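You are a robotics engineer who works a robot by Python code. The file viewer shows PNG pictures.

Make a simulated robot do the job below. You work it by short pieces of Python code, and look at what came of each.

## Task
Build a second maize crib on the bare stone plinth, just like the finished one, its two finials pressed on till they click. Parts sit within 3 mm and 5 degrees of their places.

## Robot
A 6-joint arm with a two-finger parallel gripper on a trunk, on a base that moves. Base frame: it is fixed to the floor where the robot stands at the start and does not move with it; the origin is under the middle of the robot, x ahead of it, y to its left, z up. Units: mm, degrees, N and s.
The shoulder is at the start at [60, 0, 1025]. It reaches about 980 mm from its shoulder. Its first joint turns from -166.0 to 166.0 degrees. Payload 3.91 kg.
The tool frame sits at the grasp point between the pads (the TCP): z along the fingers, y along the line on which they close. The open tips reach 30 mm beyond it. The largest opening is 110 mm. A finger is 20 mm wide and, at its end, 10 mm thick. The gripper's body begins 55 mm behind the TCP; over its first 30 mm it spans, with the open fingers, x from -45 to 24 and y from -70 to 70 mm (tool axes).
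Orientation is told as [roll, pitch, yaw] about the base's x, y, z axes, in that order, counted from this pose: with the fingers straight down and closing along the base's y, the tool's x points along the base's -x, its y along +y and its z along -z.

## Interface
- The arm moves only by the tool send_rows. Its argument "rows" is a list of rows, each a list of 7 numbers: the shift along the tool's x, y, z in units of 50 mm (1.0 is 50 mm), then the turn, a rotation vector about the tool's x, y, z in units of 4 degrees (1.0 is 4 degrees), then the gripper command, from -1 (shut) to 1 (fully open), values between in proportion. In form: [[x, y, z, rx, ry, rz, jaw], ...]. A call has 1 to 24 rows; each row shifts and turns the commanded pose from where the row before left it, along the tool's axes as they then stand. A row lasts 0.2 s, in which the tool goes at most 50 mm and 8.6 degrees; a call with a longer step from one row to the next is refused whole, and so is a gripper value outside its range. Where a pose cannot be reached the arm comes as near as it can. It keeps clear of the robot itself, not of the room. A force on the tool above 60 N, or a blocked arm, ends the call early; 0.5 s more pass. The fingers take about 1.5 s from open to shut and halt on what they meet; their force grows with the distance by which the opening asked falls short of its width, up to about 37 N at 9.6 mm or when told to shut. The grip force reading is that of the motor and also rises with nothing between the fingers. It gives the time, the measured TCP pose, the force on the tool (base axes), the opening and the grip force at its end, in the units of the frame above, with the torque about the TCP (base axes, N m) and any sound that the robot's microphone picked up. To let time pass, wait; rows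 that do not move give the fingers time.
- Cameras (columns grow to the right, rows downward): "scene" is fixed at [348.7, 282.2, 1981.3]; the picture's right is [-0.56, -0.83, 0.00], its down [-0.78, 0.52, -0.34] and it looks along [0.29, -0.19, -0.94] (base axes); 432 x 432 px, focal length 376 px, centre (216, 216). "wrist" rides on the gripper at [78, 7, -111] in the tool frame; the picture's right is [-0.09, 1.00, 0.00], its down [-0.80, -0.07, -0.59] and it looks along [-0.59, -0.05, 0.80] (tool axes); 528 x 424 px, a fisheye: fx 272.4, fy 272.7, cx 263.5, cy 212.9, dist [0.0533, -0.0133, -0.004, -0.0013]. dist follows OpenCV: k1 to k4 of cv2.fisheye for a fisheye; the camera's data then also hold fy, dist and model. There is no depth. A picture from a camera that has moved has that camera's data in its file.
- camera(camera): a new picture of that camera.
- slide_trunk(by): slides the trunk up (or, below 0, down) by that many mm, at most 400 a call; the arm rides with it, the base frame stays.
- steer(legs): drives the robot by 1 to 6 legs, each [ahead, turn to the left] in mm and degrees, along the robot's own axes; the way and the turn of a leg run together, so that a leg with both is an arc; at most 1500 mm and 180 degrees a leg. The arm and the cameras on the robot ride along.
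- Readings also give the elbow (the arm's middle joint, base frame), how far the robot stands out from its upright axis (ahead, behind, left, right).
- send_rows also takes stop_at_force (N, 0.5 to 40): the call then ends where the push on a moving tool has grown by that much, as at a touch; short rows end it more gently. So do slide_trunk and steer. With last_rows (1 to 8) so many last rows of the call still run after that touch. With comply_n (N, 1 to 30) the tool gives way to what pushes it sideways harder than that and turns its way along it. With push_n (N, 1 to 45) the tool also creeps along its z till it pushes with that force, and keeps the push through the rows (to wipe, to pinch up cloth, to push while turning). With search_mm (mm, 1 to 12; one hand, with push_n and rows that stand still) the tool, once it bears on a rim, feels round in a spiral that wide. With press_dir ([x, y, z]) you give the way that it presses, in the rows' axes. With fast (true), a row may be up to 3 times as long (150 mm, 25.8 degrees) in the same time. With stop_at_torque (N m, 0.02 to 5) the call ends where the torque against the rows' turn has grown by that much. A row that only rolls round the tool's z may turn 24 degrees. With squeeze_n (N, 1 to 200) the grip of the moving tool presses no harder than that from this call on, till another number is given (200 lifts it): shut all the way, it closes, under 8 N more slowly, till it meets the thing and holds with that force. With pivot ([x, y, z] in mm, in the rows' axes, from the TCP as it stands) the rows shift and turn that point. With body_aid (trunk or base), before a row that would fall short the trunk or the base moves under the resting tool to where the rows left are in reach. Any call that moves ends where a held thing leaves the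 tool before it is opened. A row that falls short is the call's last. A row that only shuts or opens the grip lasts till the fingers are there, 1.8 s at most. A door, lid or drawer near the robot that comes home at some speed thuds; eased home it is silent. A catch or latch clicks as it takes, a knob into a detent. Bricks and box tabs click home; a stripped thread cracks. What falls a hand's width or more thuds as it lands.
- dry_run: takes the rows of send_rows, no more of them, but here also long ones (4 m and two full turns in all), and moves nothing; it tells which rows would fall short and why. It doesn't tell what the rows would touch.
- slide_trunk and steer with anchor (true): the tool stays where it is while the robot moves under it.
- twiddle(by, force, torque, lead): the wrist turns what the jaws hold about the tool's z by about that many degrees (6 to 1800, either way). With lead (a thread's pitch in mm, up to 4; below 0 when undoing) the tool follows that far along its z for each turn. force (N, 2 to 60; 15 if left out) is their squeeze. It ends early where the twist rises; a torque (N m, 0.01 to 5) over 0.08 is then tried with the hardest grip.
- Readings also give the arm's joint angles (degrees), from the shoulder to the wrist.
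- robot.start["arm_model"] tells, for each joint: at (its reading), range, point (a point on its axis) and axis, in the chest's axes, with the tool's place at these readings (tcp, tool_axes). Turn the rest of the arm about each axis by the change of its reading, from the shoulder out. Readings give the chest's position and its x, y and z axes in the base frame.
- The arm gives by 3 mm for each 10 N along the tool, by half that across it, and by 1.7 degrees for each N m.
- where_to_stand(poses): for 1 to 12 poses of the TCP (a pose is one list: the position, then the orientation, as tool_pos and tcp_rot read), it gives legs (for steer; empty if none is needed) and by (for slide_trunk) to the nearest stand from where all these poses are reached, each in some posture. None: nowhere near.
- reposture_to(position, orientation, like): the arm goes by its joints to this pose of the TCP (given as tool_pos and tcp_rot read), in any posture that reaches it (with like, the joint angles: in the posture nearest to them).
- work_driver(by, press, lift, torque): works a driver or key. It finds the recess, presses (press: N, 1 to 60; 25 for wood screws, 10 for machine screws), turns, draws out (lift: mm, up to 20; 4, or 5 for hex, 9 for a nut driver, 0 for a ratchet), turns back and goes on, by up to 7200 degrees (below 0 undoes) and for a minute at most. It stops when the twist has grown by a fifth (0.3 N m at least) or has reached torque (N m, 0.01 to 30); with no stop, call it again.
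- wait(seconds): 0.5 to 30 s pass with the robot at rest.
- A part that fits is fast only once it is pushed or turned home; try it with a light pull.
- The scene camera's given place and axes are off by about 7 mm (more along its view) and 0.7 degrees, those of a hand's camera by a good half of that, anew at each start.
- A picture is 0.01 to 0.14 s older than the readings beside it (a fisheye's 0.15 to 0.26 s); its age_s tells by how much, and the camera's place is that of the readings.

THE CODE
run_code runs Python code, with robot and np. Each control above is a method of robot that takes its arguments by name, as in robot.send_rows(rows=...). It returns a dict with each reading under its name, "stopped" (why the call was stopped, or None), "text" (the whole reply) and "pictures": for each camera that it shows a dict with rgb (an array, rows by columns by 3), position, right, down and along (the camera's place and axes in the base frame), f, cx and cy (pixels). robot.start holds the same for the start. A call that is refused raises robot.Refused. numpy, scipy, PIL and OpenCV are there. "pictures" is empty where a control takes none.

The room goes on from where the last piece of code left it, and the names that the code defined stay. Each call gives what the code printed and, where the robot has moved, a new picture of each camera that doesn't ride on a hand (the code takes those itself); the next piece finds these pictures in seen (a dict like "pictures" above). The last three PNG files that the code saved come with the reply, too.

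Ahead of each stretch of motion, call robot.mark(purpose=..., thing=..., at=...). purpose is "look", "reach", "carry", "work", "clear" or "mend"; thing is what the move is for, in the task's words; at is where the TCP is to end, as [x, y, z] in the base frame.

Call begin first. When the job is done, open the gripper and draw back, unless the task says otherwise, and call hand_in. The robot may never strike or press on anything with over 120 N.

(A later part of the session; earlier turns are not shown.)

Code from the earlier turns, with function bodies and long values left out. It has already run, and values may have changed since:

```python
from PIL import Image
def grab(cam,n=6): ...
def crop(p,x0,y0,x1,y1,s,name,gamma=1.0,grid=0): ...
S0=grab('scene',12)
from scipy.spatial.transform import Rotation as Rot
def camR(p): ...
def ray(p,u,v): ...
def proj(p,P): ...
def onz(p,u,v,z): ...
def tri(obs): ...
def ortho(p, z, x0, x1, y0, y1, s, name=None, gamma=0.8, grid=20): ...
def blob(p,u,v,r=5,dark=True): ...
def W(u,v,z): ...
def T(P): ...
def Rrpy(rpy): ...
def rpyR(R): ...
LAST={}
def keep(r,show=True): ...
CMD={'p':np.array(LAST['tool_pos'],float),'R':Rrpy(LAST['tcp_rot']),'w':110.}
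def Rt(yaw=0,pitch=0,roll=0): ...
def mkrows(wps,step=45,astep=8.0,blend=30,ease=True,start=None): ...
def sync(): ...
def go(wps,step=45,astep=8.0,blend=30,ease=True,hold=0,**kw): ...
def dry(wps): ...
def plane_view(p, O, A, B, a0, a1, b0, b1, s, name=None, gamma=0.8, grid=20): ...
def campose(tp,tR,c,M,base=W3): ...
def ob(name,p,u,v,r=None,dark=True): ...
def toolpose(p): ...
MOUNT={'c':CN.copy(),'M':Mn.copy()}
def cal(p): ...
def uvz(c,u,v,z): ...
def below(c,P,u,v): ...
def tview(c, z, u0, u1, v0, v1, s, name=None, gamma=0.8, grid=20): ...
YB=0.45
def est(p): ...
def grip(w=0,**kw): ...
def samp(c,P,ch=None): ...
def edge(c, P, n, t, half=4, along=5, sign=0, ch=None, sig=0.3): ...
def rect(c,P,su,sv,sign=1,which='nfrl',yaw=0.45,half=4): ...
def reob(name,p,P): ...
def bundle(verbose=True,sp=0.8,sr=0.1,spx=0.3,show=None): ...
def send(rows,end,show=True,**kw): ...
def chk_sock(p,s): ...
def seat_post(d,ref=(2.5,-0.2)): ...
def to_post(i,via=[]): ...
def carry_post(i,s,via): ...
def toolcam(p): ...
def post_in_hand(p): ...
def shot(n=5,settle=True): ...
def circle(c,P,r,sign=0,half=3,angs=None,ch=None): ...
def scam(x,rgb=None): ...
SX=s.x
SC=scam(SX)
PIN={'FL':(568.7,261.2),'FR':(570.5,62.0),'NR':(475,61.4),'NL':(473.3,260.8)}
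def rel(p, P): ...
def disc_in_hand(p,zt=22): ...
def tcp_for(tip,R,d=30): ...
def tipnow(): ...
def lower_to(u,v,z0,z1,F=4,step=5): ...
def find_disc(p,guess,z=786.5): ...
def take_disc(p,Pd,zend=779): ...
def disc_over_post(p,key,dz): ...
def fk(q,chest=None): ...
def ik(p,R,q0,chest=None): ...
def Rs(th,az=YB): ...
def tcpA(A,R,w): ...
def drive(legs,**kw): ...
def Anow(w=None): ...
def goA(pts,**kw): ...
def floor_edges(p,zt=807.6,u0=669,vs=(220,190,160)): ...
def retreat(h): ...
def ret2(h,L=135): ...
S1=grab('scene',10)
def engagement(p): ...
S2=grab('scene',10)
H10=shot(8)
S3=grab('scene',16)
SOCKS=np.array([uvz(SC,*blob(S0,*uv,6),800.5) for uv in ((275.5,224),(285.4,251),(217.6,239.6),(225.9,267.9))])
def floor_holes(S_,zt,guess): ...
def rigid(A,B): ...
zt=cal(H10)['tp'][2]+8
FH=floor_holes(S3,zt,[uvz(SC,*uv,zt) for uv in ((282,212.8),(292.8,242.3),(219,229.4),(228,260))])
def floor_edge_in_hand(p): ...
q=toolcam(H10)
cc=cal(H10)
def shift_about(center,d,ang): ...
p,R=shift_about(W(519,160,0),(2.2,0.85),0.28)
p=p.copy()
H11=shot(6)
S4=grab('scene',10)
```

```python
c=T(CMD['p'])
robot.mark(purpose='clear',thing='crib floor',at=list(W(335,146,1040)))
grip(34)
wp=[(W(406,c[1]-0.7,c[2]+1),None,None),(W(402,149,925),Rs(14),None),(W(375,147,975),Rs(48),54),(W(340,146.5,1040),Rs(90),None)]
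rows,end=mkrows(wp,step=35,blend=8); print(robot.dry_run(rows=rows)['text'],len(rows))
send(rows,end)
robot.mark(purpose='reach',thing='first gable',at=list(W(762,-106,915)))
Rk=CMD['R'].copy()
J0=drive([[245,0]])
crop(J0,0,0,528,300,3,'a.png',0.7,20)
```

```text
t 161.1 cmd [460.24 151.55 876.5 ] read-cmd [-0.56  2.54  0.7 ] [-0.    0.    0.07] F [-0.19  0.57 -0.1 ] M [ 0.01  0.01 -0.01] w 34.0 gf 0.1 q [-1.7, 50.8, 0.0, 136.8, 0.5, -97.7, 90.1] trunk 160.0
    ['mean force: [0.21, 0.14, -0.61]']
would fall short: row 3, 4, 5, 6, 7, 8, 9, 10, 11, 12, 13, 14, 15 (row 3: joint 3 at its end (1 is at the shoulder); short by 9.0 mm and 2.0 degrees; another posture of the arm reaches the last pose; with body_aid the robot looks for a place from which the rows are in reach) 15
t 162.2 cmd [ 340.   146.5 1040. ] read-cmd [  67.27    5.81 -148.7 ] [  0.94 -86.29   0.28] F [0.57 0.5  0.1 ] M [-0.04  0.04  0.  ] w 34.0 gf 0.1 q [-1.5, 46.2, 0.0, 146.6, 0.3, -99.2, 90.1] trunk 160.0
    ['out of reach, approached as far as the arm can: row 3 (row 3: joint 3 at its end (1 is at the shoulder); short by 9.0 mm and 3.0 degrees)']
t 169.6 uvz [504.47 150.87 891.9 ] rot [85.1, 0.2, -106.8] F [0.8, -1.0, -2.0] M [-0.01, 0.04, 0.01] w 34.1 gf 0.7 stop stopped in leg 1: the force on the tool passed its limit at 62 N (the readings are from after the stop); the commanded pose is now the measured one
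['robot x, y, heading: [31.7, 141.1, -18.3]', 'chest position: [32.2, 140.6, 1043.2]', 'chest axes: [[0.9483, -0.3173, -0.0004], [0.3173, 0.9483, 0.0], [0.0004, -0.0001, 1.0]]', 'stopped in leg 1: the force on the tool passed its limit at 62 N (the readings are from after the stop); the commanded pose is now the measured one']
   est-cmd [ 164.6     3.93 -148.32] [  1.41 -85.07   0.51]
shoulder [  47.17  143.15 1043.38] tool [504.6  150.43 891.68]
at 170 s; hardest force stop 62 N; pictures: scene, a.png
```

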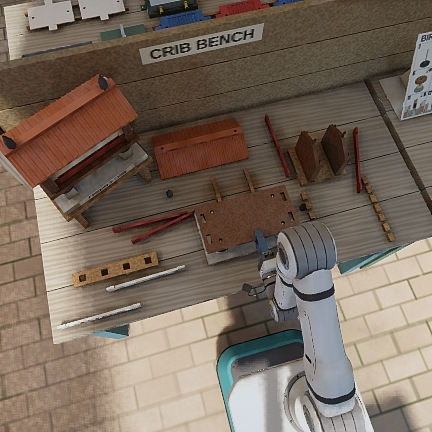

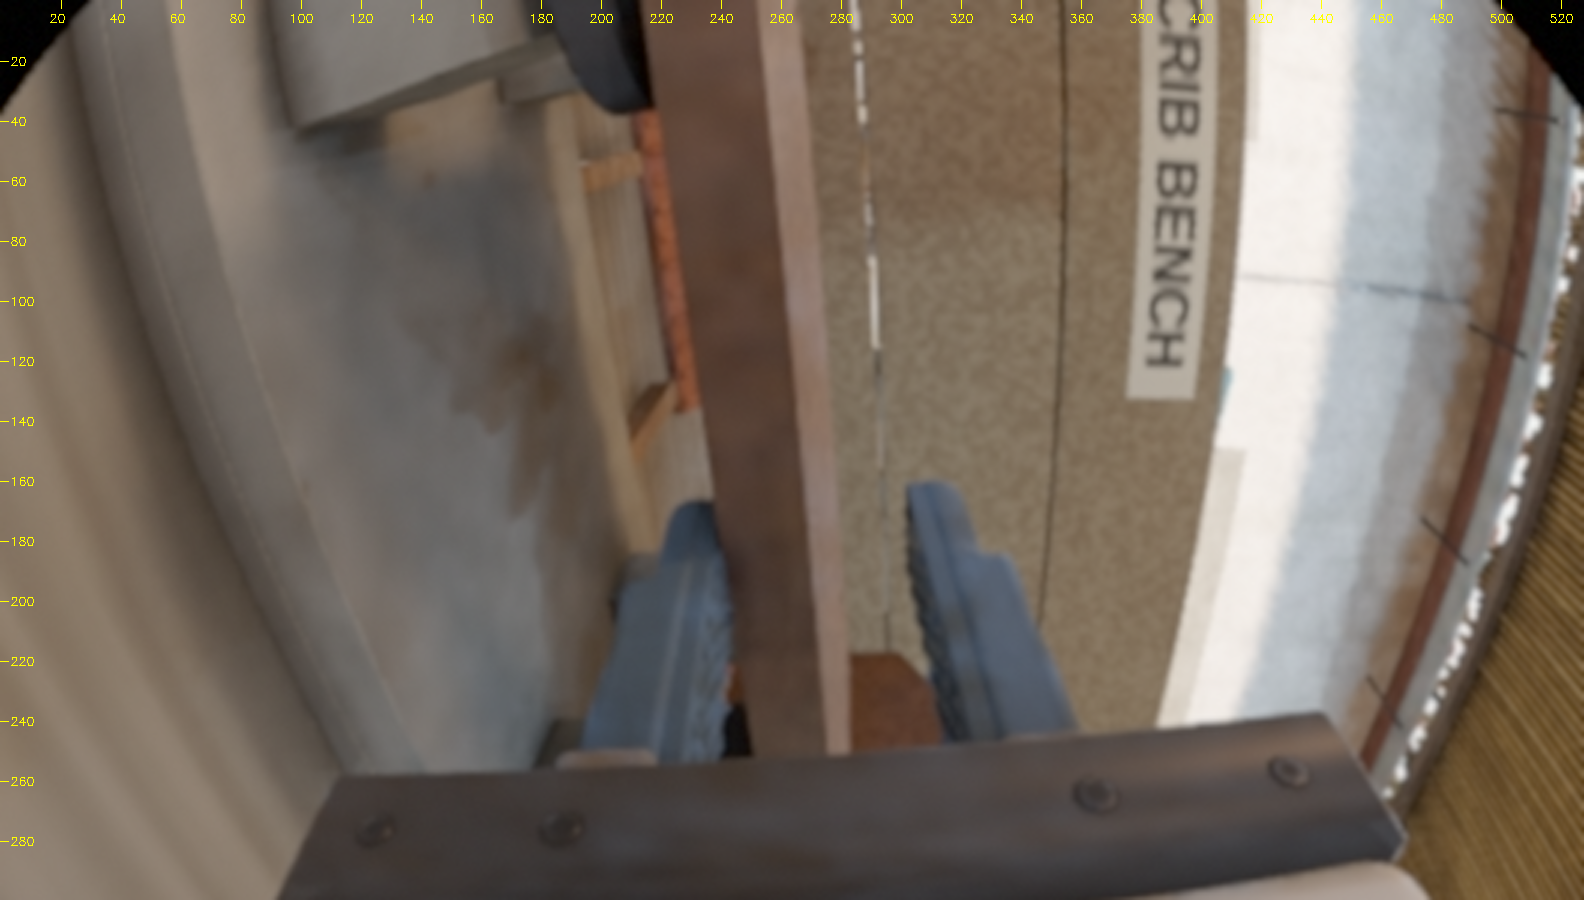

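```python
print(J0['F'],T(LAST['moment']),LAST['joint angles'],LAST['trunk travel left (down, up)'])
S5=grab('scene',16); SC5=scam(SX,S5['rgb'])
crop(S5,100,130,340,300,6,'a.png',0.7,10)
a=tview(scam(SX,S4['rgb']),801,380,860,-120,620,1.9,None,0.7,20);b=tview(SC5,801,380,860,-120,620,1.9,None,0.7,20)
Image.fromarray(a).save('b.png');Image.fromarray(b).save('c.png')
```

```text
[0.74, -0.37, -2.58] [-0.01  0.04 -0.03] [-1.2, 49.4, 0.0, 147.8, -0.6, -102.3, 90.0] [-468.0, 142.0]
at 170 s; pictures: a.png, b.png, c.png
```

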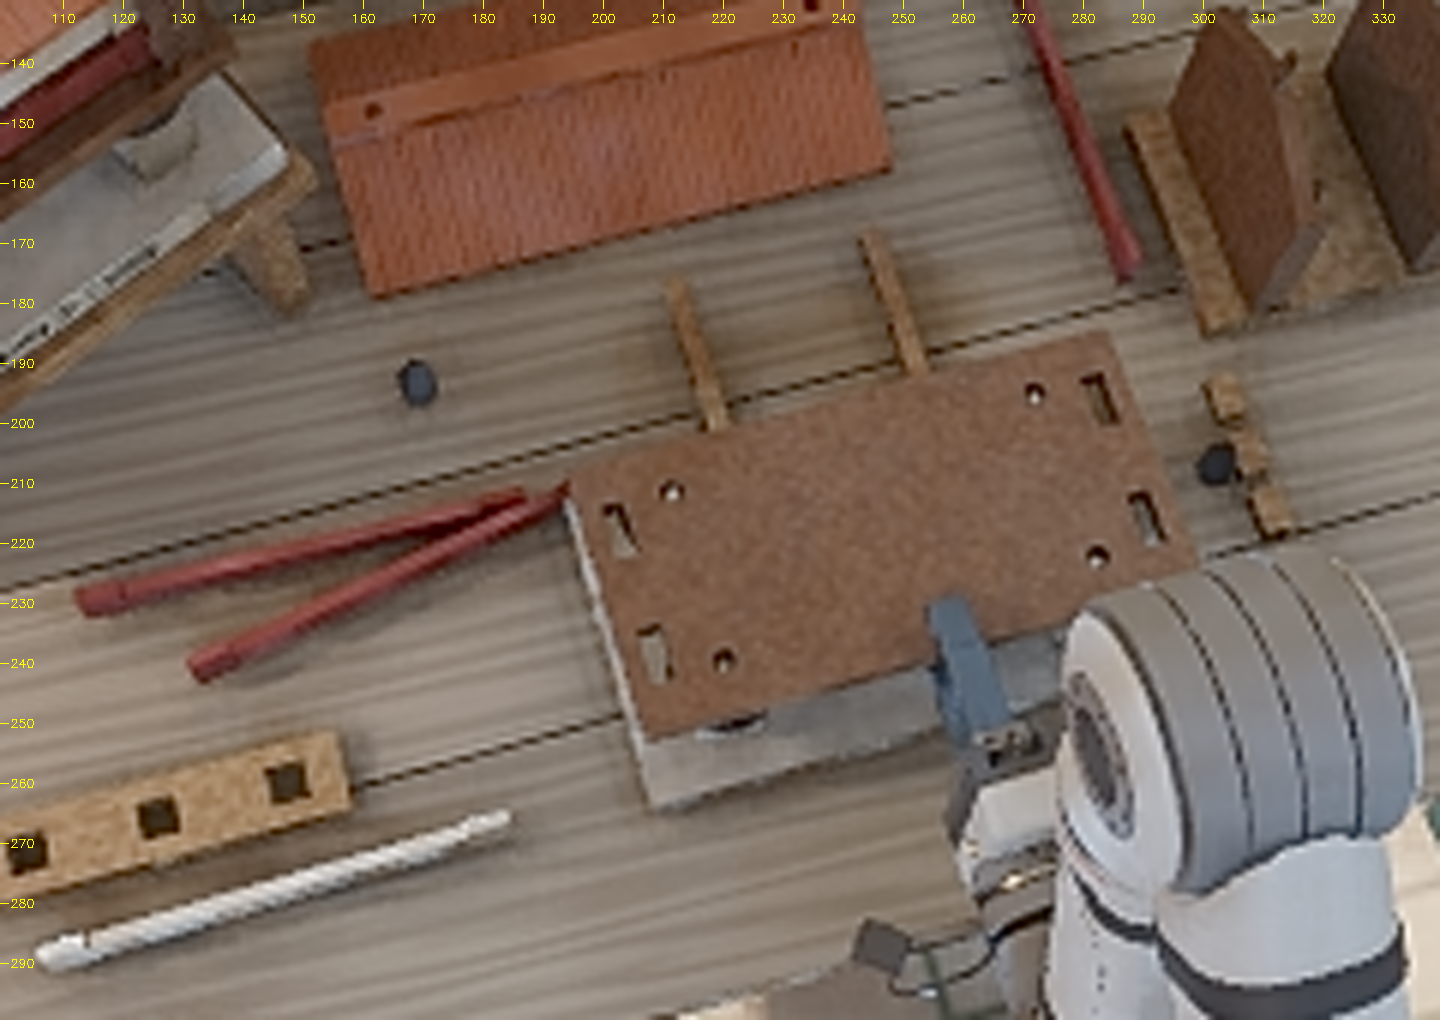

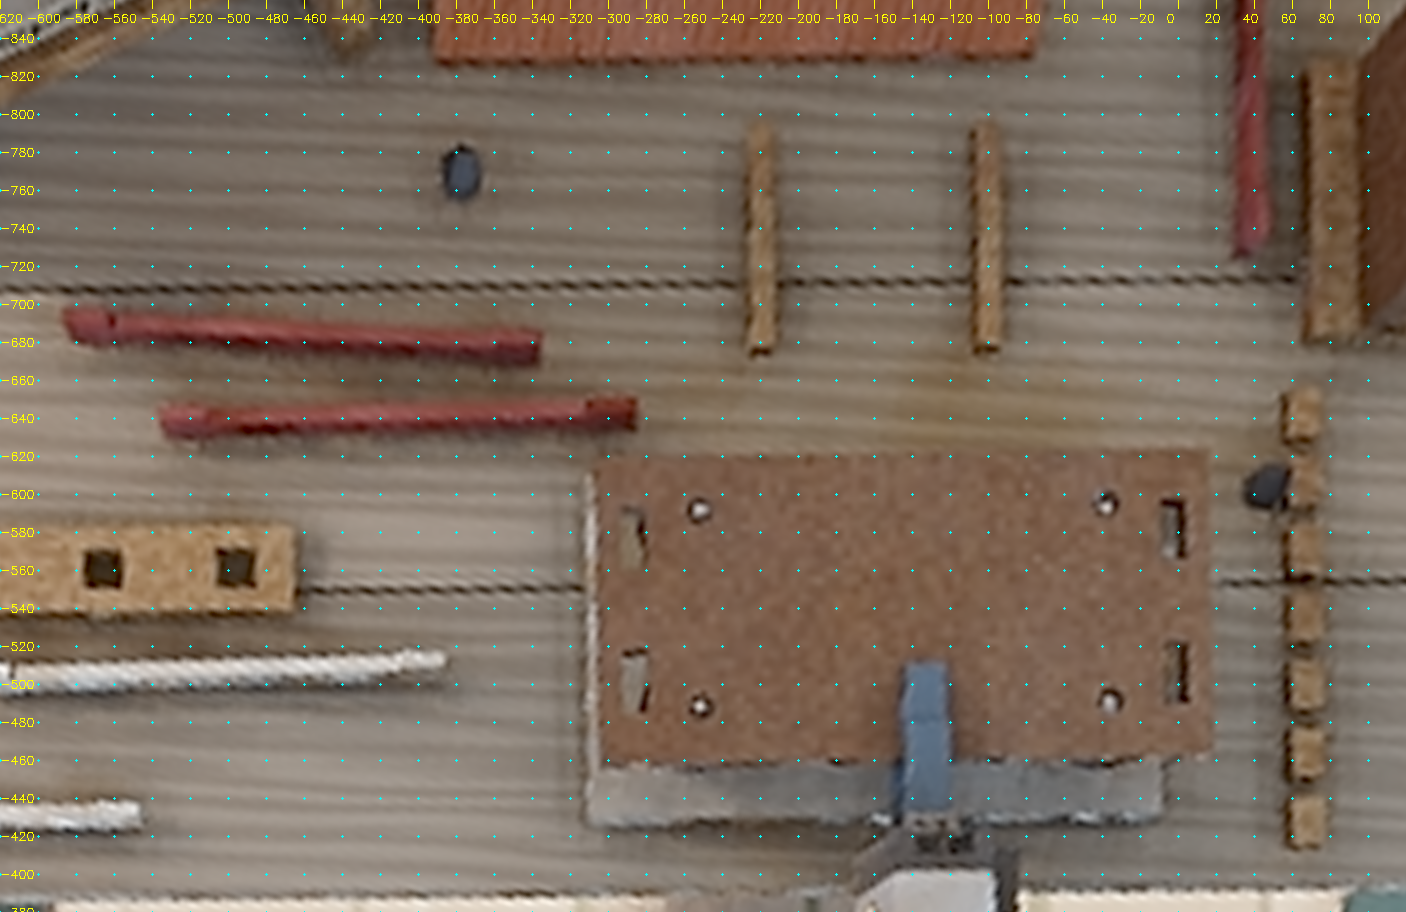

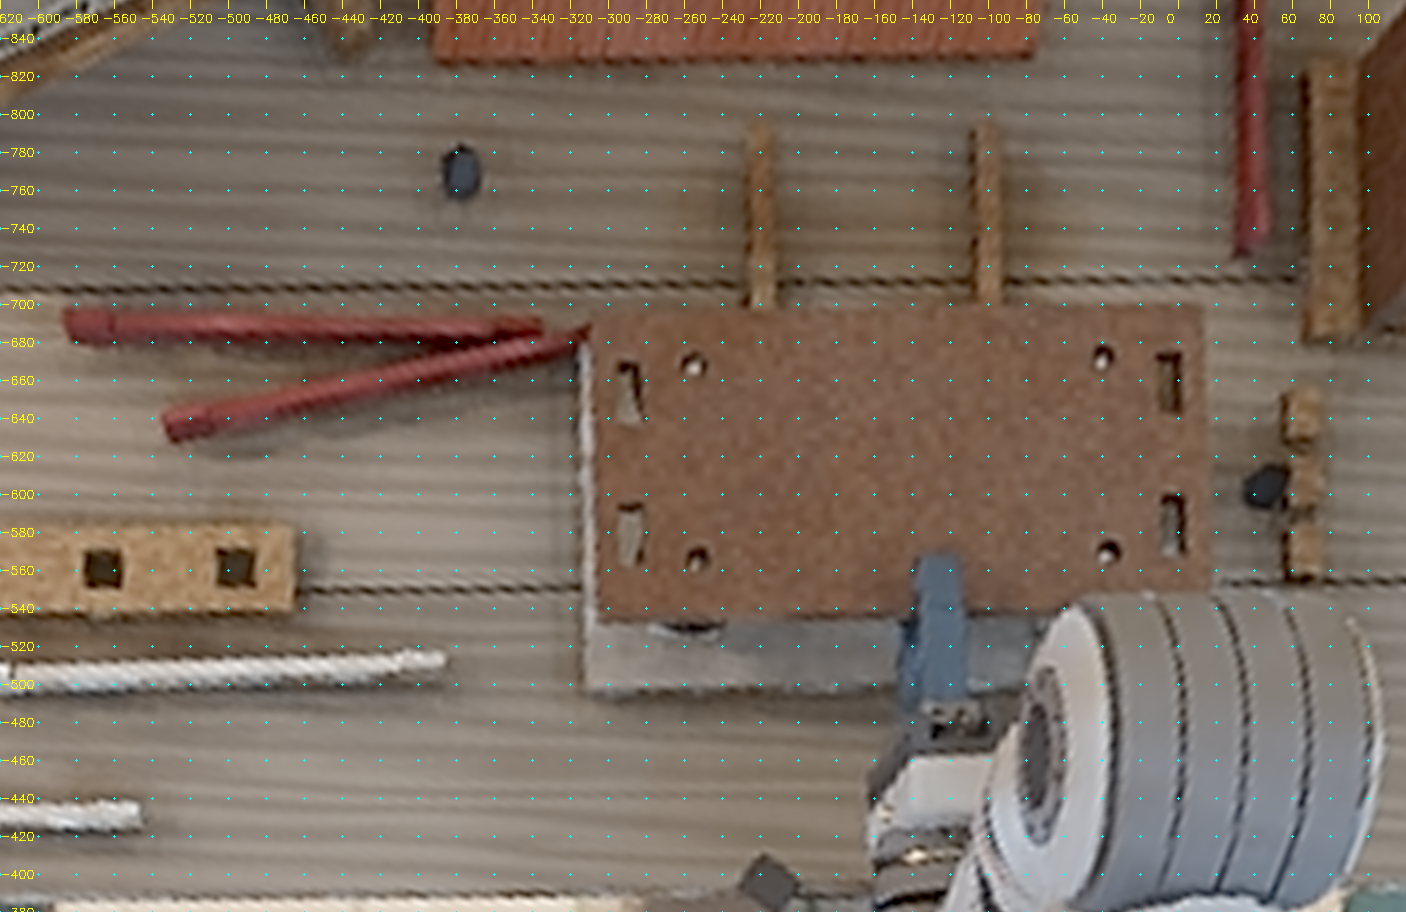

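```python
_send=send
def send(rows,end,show=True,**kw):
    for i in range(0,1):
        t=robot.dry_run(rows=rows[:24])['text']
        if not t.startswith('every row'): raise RuntimeError('dry run: '+t)
    r=_send(rows,end,show,**kw)
    if 'out of reach' in r['text'] or 'fell short' in r['text']:
        sync(); raise RuntimeError(r['text'])
    if r['stopped'] and 'as much as was asked' not in r['stopped']: raise RuntimeError(r['stopped'])
    return r
c=T(CMD['p']); CMD['w']=34
robot.mark(purpose='mend',thing='crib floor',at=list(W(c[0]-75,c[1],c[2]-11)))
go([(W(c[0]+1,c[1],c[2]-11),None,None)],step=4,ease=False)
J1=shot(); print(J1['F'])
crop(J1,100,0,400,280,4,'a.png',0.7,20)
```

```text
Traceback (most recent call last):
  File "code69", line 14, in <module>
    go([(W(c[0]+1,c[1],c[2]-11),None,None)],step=4,ease=False)
    ~~^^^^^^^^^^^^^^^^^^^^^^^^^^^^^^^^^^^^^^^^^^^^^^^^^^^^^^^^
  File "code9", line 52, in go
    return send(rows,end,**kw)
  File "code69", line 6, in send
    if not t.startswith('every row'): raise RuntimeError('dry run: '+t)
                                      ^^^^^^^^^^^^^^^^^^^^^^^^^^^^^^^^^
RuntimeError: dry run: would fall short: row 1, 2, 3 (row 1: joint 3 at its end (1 is at the shoulder); short by 4.0 mm and 0.0 degrees; another posture of the arm reaches the last pose; with body_aid the robot looks for a place from which the rows are in reach)
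at 170 s; pictures: scene
```

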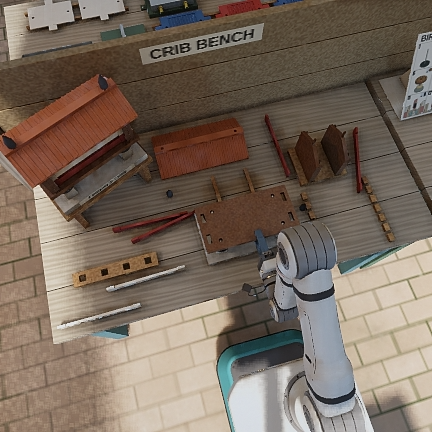

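```python
def resync():
    p=shot(); tp,tR=toolpose(p); CMD['p']=tp; CMD['R']=tR
    a,b,pts_=fk(LAST['joint angles']); print('shoulder',T(pts_[1]),'tool',T(tp),'F',p['F'],'q',LAST['joint angles']); return p
r=keep(robot.slide_trunk(by=-11,stop_at_force=12))
J1=resync()
crop(J1,100,0,400,280,4,'a.png',0.7,20)
```

```text
t 171.3 uvz [505.65 152.73 882.1 ] rot [85.1, 0.2, -106.8] F [0.3, -0.3, 0.4] M [0.02, -0.01, 0.03] w 33.9 gf 0.0 stop None
   est-cmd [  1.09   1.29 -10.65] [ 0.04 -0.03 -0.02]
shoulder [  47.47  144.19 1032.59] tool [505.69 151.72 881.04] F [0.08, -0.32, -0.03] q [-1.2, 49.7, 0.0, 147.6, -0.6, -102.4, 90.1]
at 172 s; pictures: scene, a.png
```

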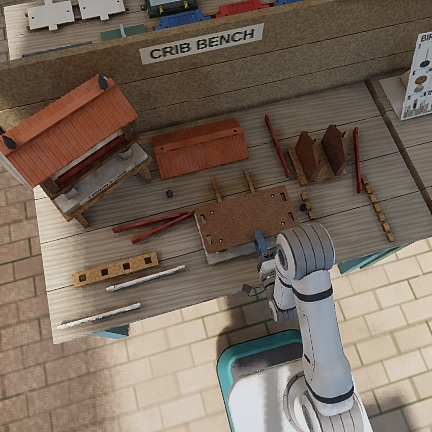

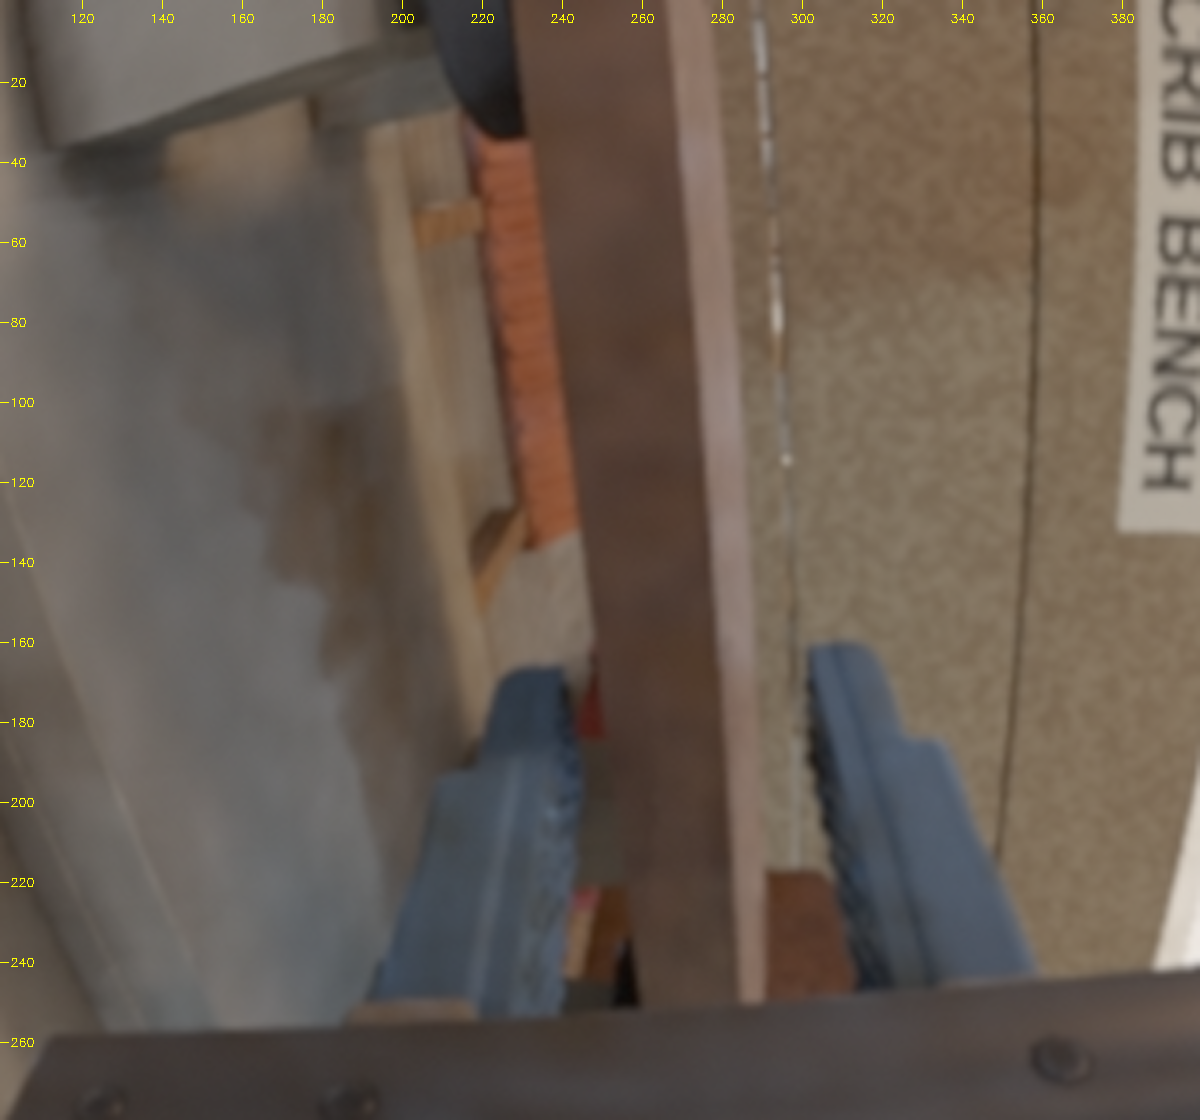

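```python
J2=drive([[-75,0]],stop_at_force=10)
sh=T(fk(LAST['joint angles'])[2][1]); wr=T(CMD['p']-CMD['R'][:,2]*205); az=np.degrees(np.arctan2(wr[1]-sh[1],wr[0]-sh[0])); print(sh,wr,az)
def bywrist(h,dz,th):
    R=Rs(th,az); a=np.radians(az); return (W(sh[0]+h*np.cos(a),sh[1]+h*np.sin(a),sh[2]+dz)+R[:,2]*205,R,None)
wp=[bywrist(288,-98,5),bywrist(325,20,30),bywrist(345,130,62),bywrist(365,205,90)]
print([T(w[0]+w[1][:,2]*30) for w in wp])
rows,end=mkrows(wp,step=40,blend=10); print(robot.dry_run(rows=rows)['text'],len(rows))
```

```text
t 173.8 uvz [430.86 152.19 879.9 ] rot [85.1, 0.2, -106.8] F [0.3, -0.2, 0.0] M [0.02, -0.01, -0.03] w 33.9 gf 0.0 stop None
['robot x, y, heading: [-36.7, 165.4, -18.8]', 'chest position: [-40.1, 165.0, 1033.6]', 'chest axes: [[0.9483, -0.3173, 0.0], [0.3173, 0.9483, 0.0], [0.0, 0.0, 1.0]]']
   est-cmd [-74.45  -0.59   0.13] [ 0.02 -0.04  0.06]
shoulder [ -29.    143.94 1033.79] tool [431.24 151.13 881.17]
[ -29.    143.94 1033.79] [227.03 146.5  898.49] 0.5714276349779432
[array([493.08, 149.15, 915.31]), array([499.49, 149.22, 936.29]), array([426.3 , 148.49, 956.3 ]), array([ 335.98,  147.58, 1003.79])]
would fall short: row 1, 2, 3, 4, 5, 6, 7, 8, 9, 10, 11, 12, 13, 14 (row 1: joint 3 at its end (1 is at the shoulder); short by 21.0 mm and 0.0 degrees; another posture of the arm reaches the last pose; with body_aid the robot looks for a place from which the rows are in reach) 14
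at 174 s; pictures: scene
```

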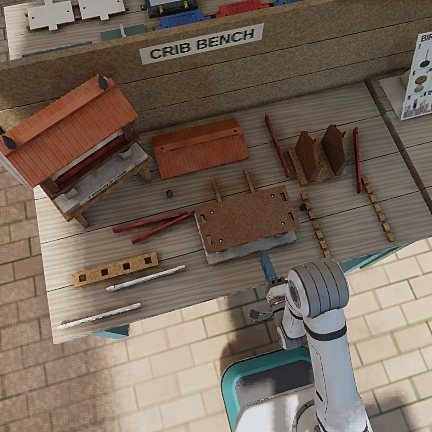

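```python
j=34/55-1
for row in ([0,0,0],[0,0,0.1],[0,0,0.2],[0,0,0.4],[0,0,0.6],[0,0.4,0],[0,-0.4,0],[0,0.4,0.4]):
    print(row,robot.dry_run(rows=[row+[0,0,0,j]])['text'][:120])
print(np.round(rows[:3],2), LAST['joint angles'])
```

```text
[0, 0, 0] every row is in reach
[0, 0, 0.1] every row is in reach
[0, 0, 0.2] every row is in reach
[0, 0, 0.4] every row is in reach
[0, 0, 0.6] every row is in reach
[0, 0.4, 0] would fall short: row 1 (row 1: joint 3 at its end (1 is at the shoulder); short by 20.0 mm and 0.0 degrees; the last po
[0, -0.4, 0] every row is in reach
[0, 0.4, 0.4] every row is in reach
[[-0.02  0.33  0.24  0.02 -0.08 -0.02 -0.38]
 [-0.03  0.51  0.34  0.46 -0.11 -0.02 -0.38]
 [-0.    0.2   0.04  1.86  0.   -0.   -0.38]] [-1.2, 49.6, 0.0, 147.6, -0.6, -102.4, 90.1]
at 174 s; pictures: scene
```

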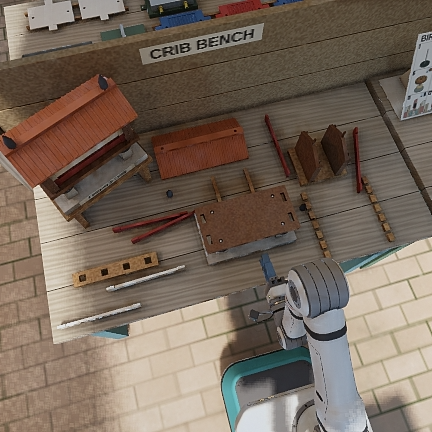

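```python
wp=[bywrist(280,-126,5),bywrist(302,-75,10),bywrist(328,20,32),bywrist(345,130,62),bywrist(365,205,90)]
print([T(w[0]+w[1][:,2]*30) for w in wp])
rows,end=mkrows(wp,step=40,blend=8); send(rows,end)
J3=shot()
crop(J3,0,0,528,300,3,'a.png',0.7,20)
```

```text
[array([485.08, 149.07, 887.31]), array([504.4 , 149.26, 917.98]), array([498.26, 149.2 , 929.26]), array([426.3 , 148.49, 956.3 ]), array([ 335.98,  147.58, 1003.79])]
t 177.9 cmd [ 335.98  147.58 1033.79] read-cmd [ 0.48  0.64 -1.29] [ 0.2  -0.1  -0.17] F [-0.12  0.38  0.2 ] M [-0.01 -0.03 -0.03] w 33.9 gf 0.0 q [-1.0, 1.3, 0.0, 126.0, 0.2, 52.6, 90.0] trunk 152.0
    ['stops so far: 1, the hardest at 62 N']
   est-cmd [ 0.19  0.29 -1.12] [ 0.19 -0.07 -0.16]
at 178 s; pictures: scene, a.png
```

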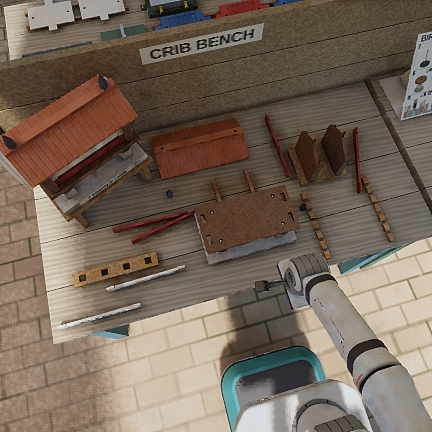

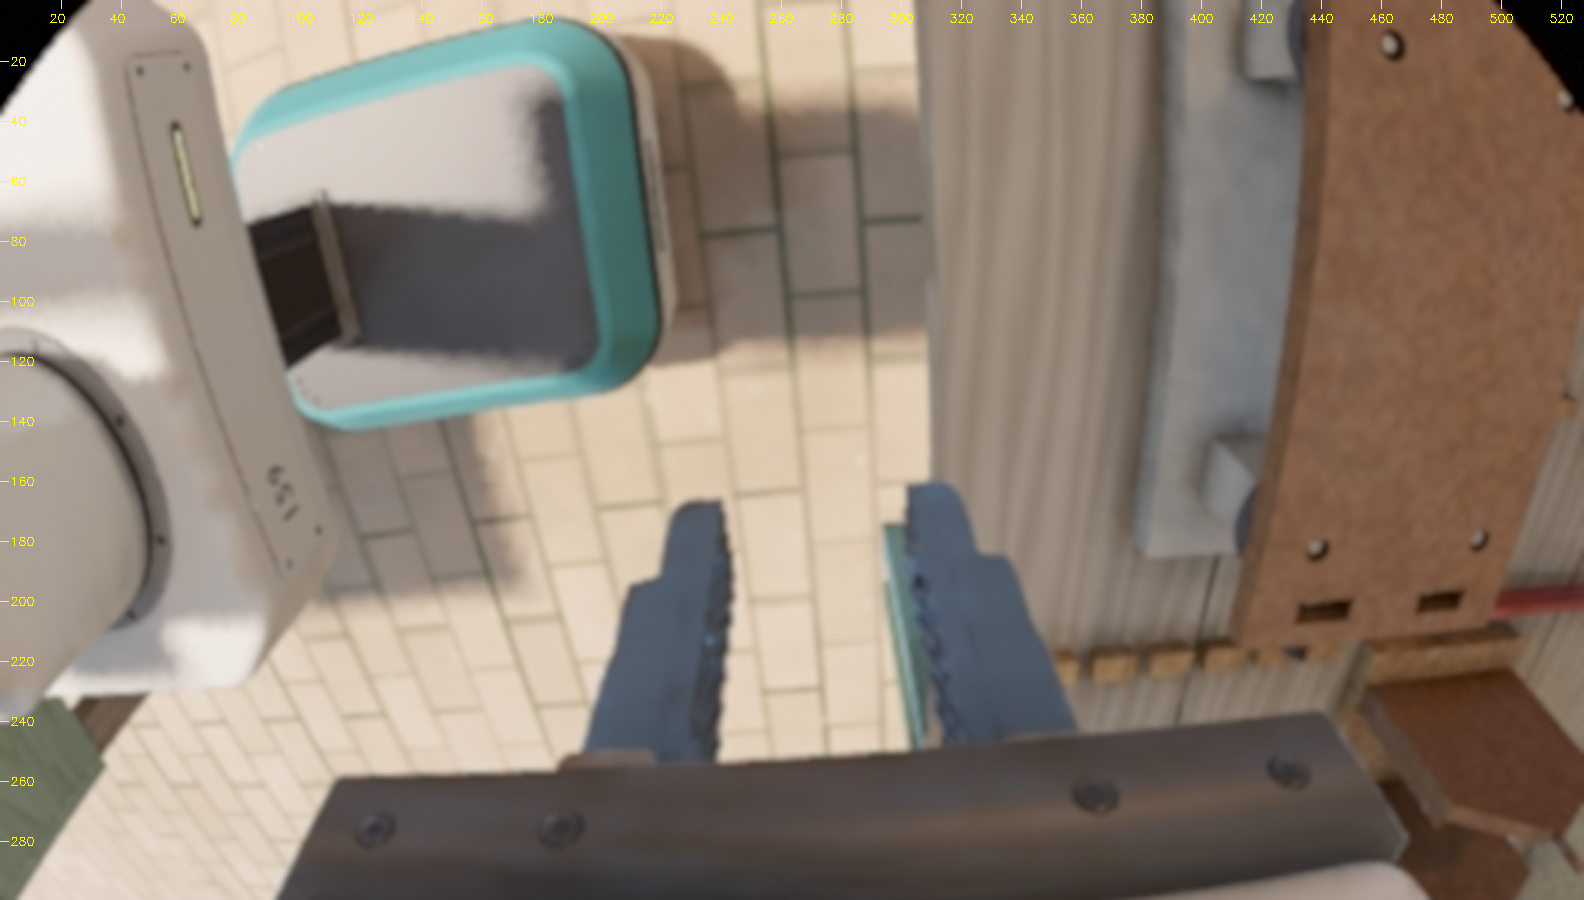

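```python
robot.mark(purpose='mend',thing='stone plinth',at=list(tcp_for(W(696,161,785),Rt(YB,12))))
J4=drive([[207,0]],stop_at_force=10)
S6=grab('scene',10)
Rh=Rt(YB,12)
go([(W(690,161,965),Rt(YB-15,8),50),(tcp_for(W(706,161,900),Rh),Rh,50),(tcp_for(W(704,161,850),Rh),Rh,50)],blend=20)
J5=shot()
crop(J5,0,0,528,300,3,'a.png',0.7,20)
tview(cal(J5),801,600,780,20,320,4,'b.png',0.7,10)
```

```text
t 183.1 uvz [ 543.61  145.93 1033.9 ] rot [0.1, 0.2, -107.6] F [0.1, 0.2, 0.0] M [0.0, 0.01, 0.01] w 33.9 gf 0.1 stop None
['robot x, y, heading: [157.8, 100.0, -18.2]', 'chest position: [157.2, 98.1, 1033.3]', 'chest axes: [[0.9483, -0.3173, -0.0004], [0.3173, 0.9483, 0.0], [0.0004, -0.0001, 1.0]]']
   est-cmd [207.15  -2.32  -0.4 ] [ 0.16 -0.09 -0.16]
shoulder [ 178.77  141.33 1033.5 ] tool [ 543.13  145.26 1033.39]
t 187.0 cmd [710.24 161.05 879.34] read-cmd [-0.16  1.32 -0.54] [0.1  0.   0.03] F [-0.06 -0.13  1.  ] M [ 0.    0.   -0.01] w 49.8 gf 0.0 q [-2.4, 40.1, 0.0, 95.1, 0.6, 56.8, 1.1] trunk 152.0
    ['stops so far: 1, the hardest at 62 N']
   est-cmd [-0.44  0.59 -0.57] [ 0.11 -0.03 -0.01]
at 187 s; pictures: scene, a.png, b.png
```

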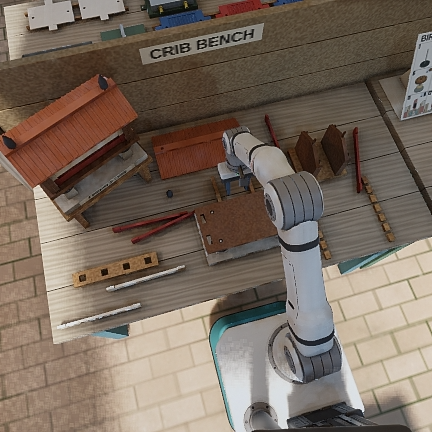

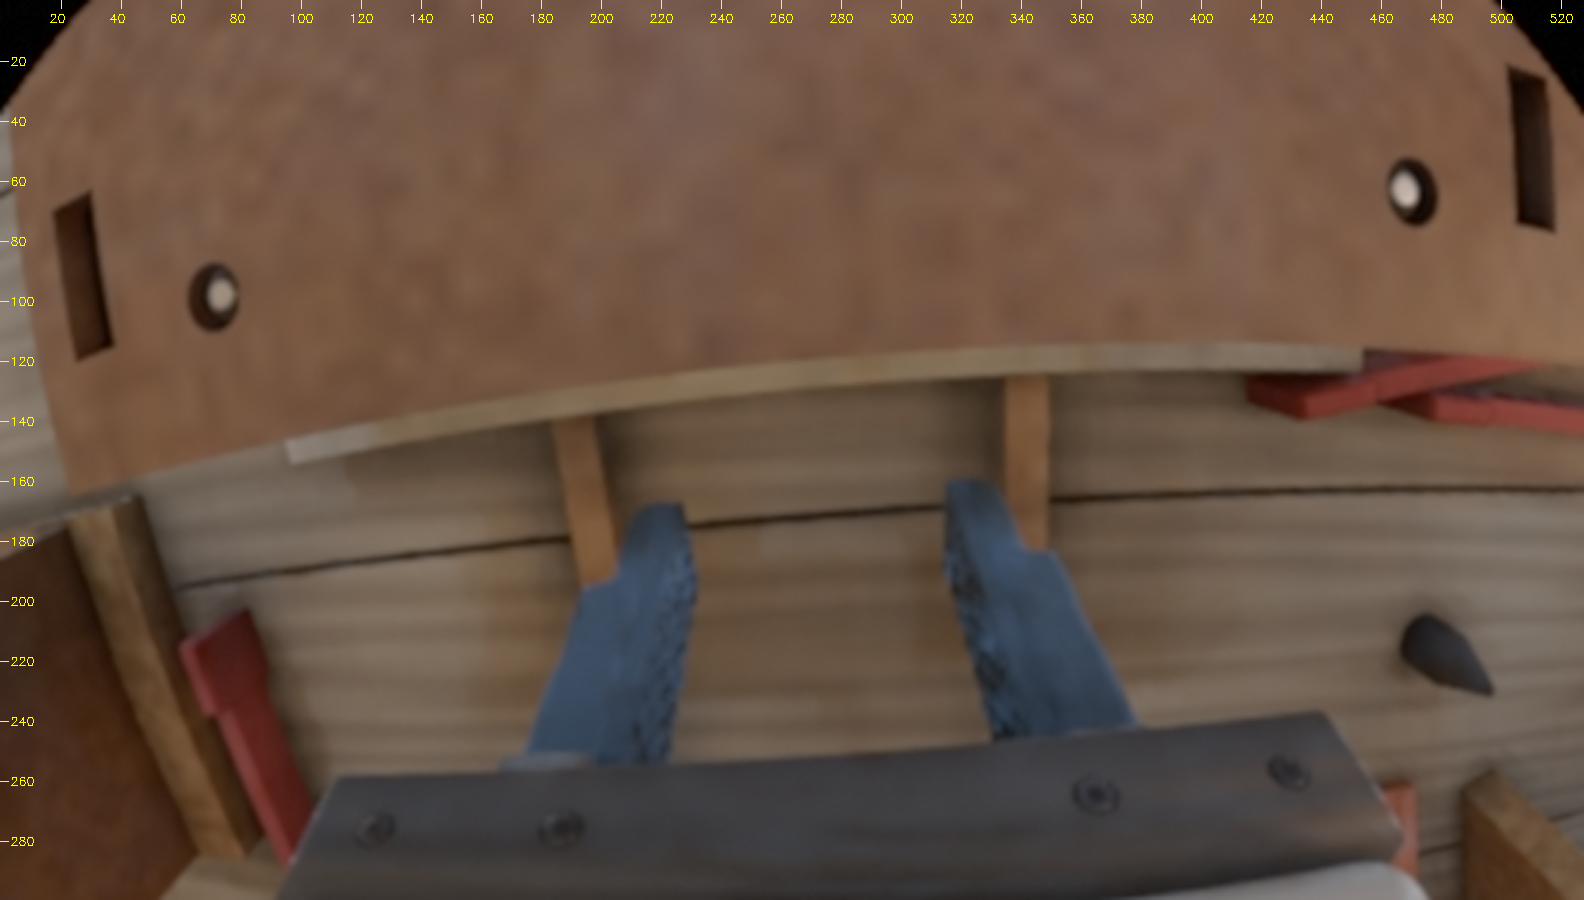

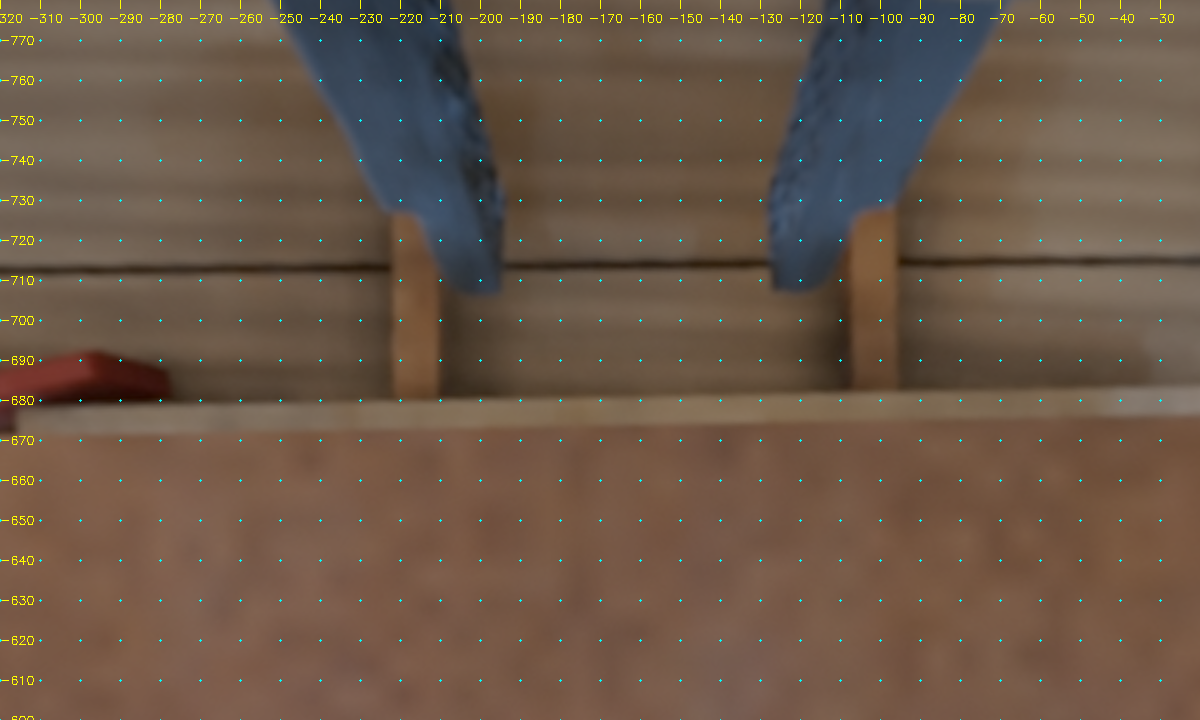

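```python
go([(tcp_for(W(698,161,787),Rh),None,None)],step=25,show=False)
r=go([(tcp_for(W(618,161,787),Rh),None,None)],step=5,ease=False,stop_at_force=40)
J6=shot(); print(J6['F'],T(LAST['moment']))
crop(J6,0,0,528,300,3,'a.png',0.7,20)
S7=grab('scene',10); 
tview(scam(SX,S7['rgb']),801,380,860,-120,620,1.9,'b.png',0.7,20)
```

```text
t 192.2 cmd [624.24 161.05 816.34] read-cmd [6.78 0.66 1.16] [ 0.3  -1.5  -0.21] F [16.37 -0.88  0.4 ] M [ 0.   -0.43 -0.14] w 49.8 gf 0.0 q [-2.7, 38.2, 0.0, 112.8, 0.8, 39.6, 1.2] trunk 152.0
    ['stops so far: 1, the hardest at 62 N']
   est-cmd [6.36 0.19 0.89] [ 0.24 -1.42 -0.19]
[14.28, -4.74, 0.28] [-0.03 -0.41 -0.04]
at 193 s; pictures: scene, a.png, b.png
```

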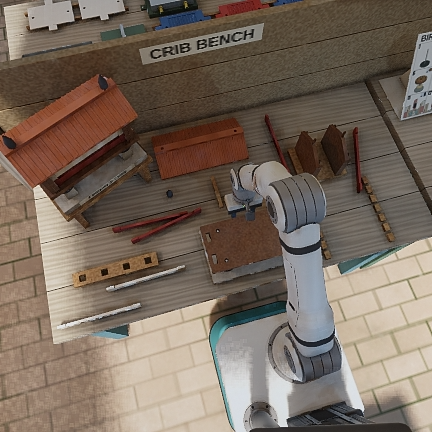

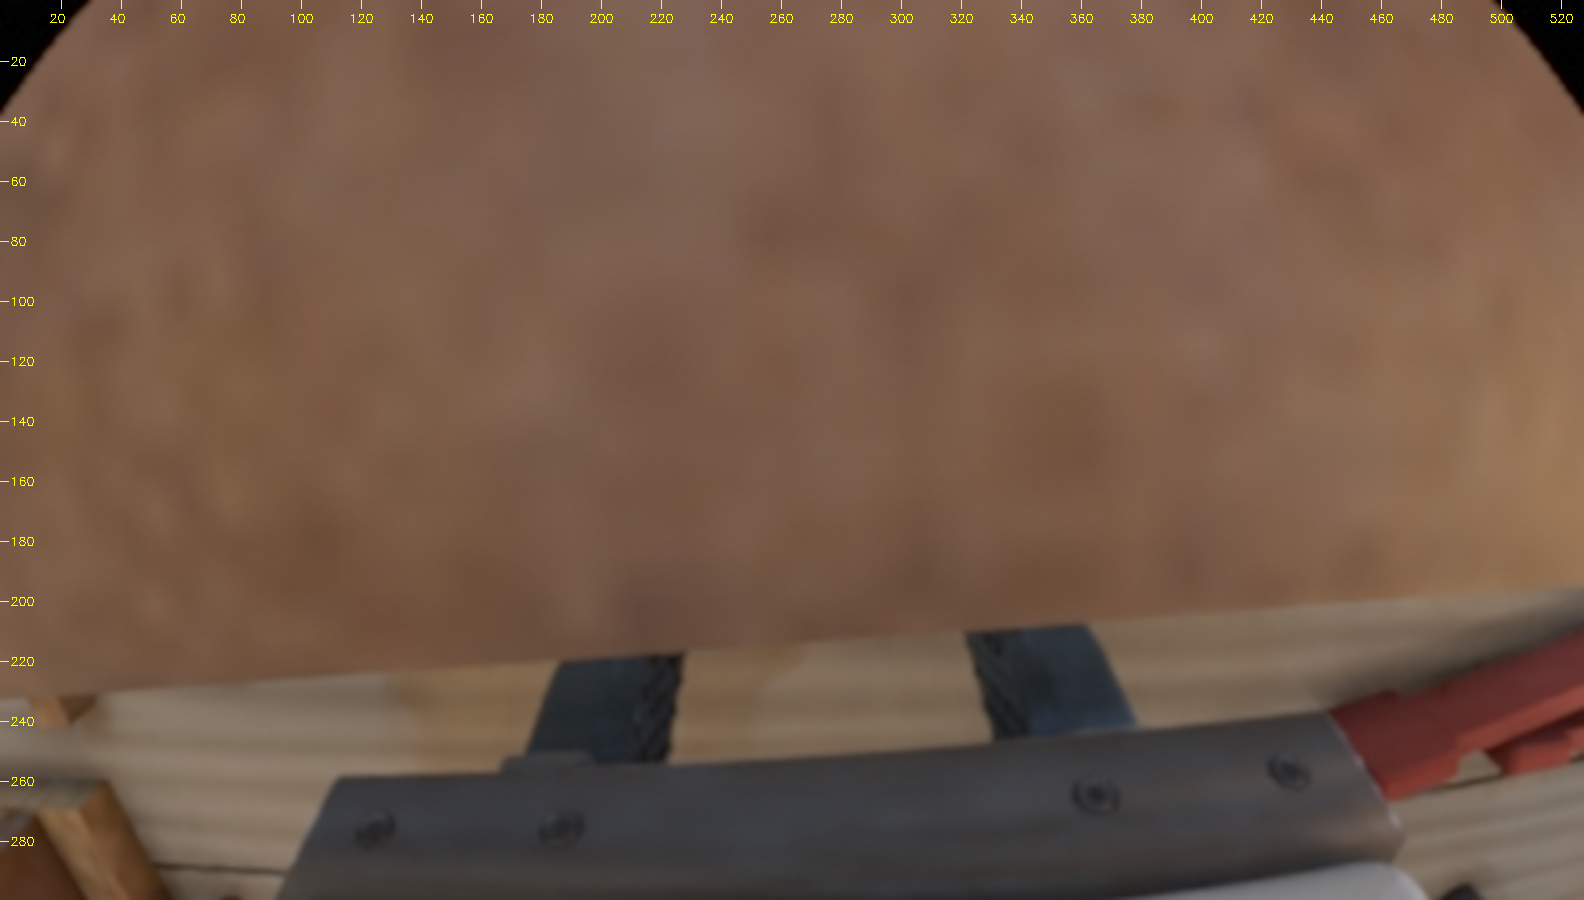

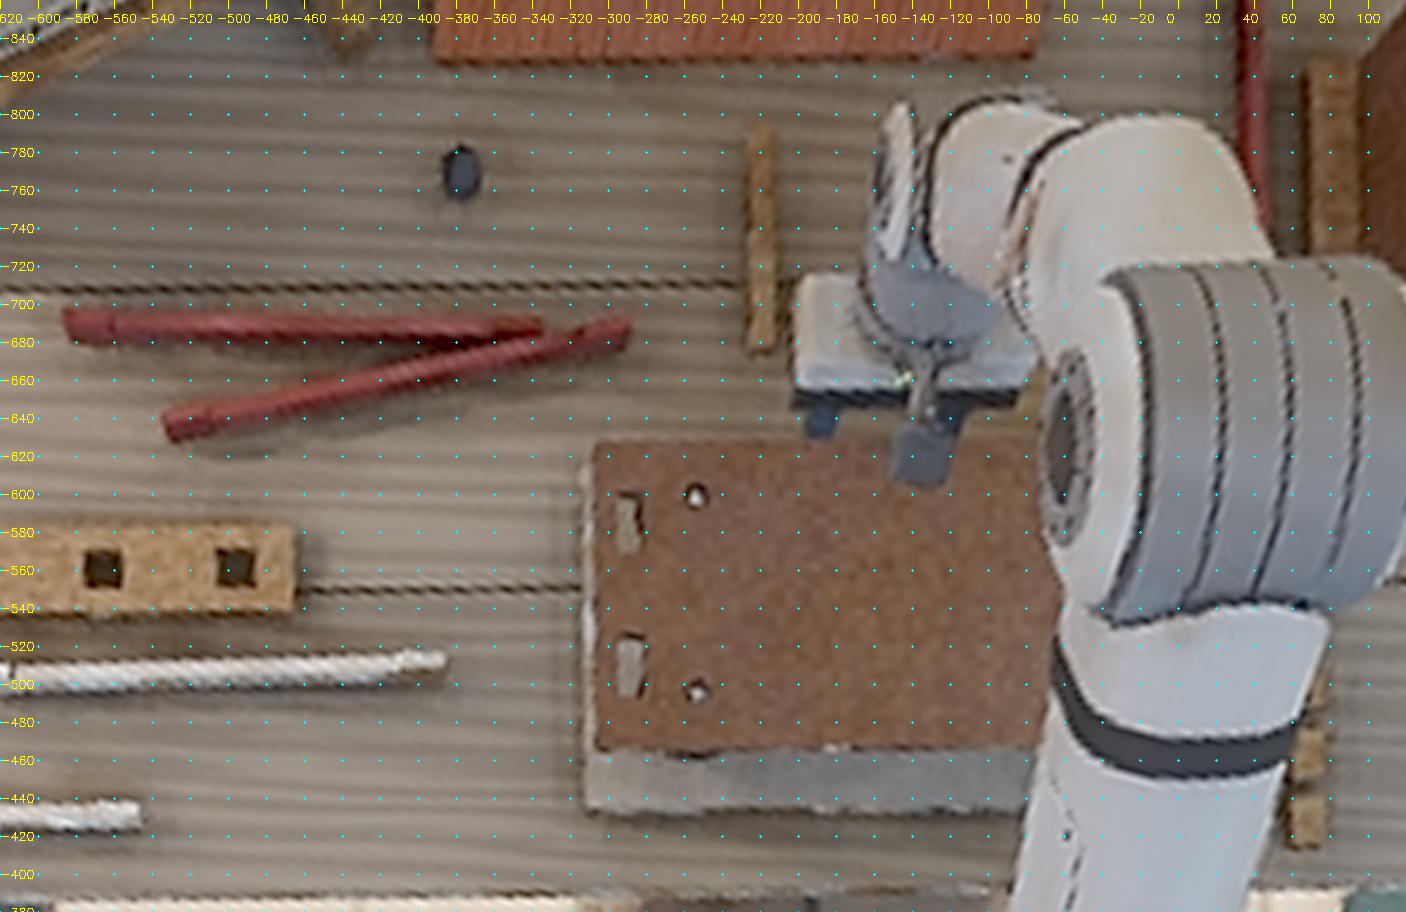

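```python
go([(tcp_for(W(612,161,787),Rh),None,None)],step=3,ease=False,show=False)
Rg=Rt(YB)
robot.mark(purpose='reach',thing='first gable',at=list(W(762,-106,917)))
go([(tcp_for(W(640,161,800),Rh),None,None),(tcp_for(W(655,150,930),Rh),None,None),(W(720,-20,1020),Rg,56),(W(755,-106,1015),Rg,56)],blend=20)
K1=shot(8)
crop(K1,0,0,528,300,3,'a.png',0.6,20)
S8=grab('scene',12); SC8=scam(SX,S8['rgb'])
tview(SC8,884,420,640,-20,340,4,'b.png',0.7,20)
```

```text
t 196.5 cmd [ 755. -106. 1015.] read-cmd [ 0.54 -0.33 -0.8 ] [0.2  0.2  0.05] F [-0.95  0.32 -0.1 ] M [0.01 0.01 0.  ] w 56.0 gf 0.0 q [22.8, 37.4, 0.0, 75.3, 0.2, 67.6, -23.8] trunk 152.0
    ['stops so far: 1, the hardest at 62 N']
   est-cmd [ 2.07 -0.8   0.09] [ 0.13  0.15 -0.  ]
at 197 s; pictures: scene, a.png, b.png
```

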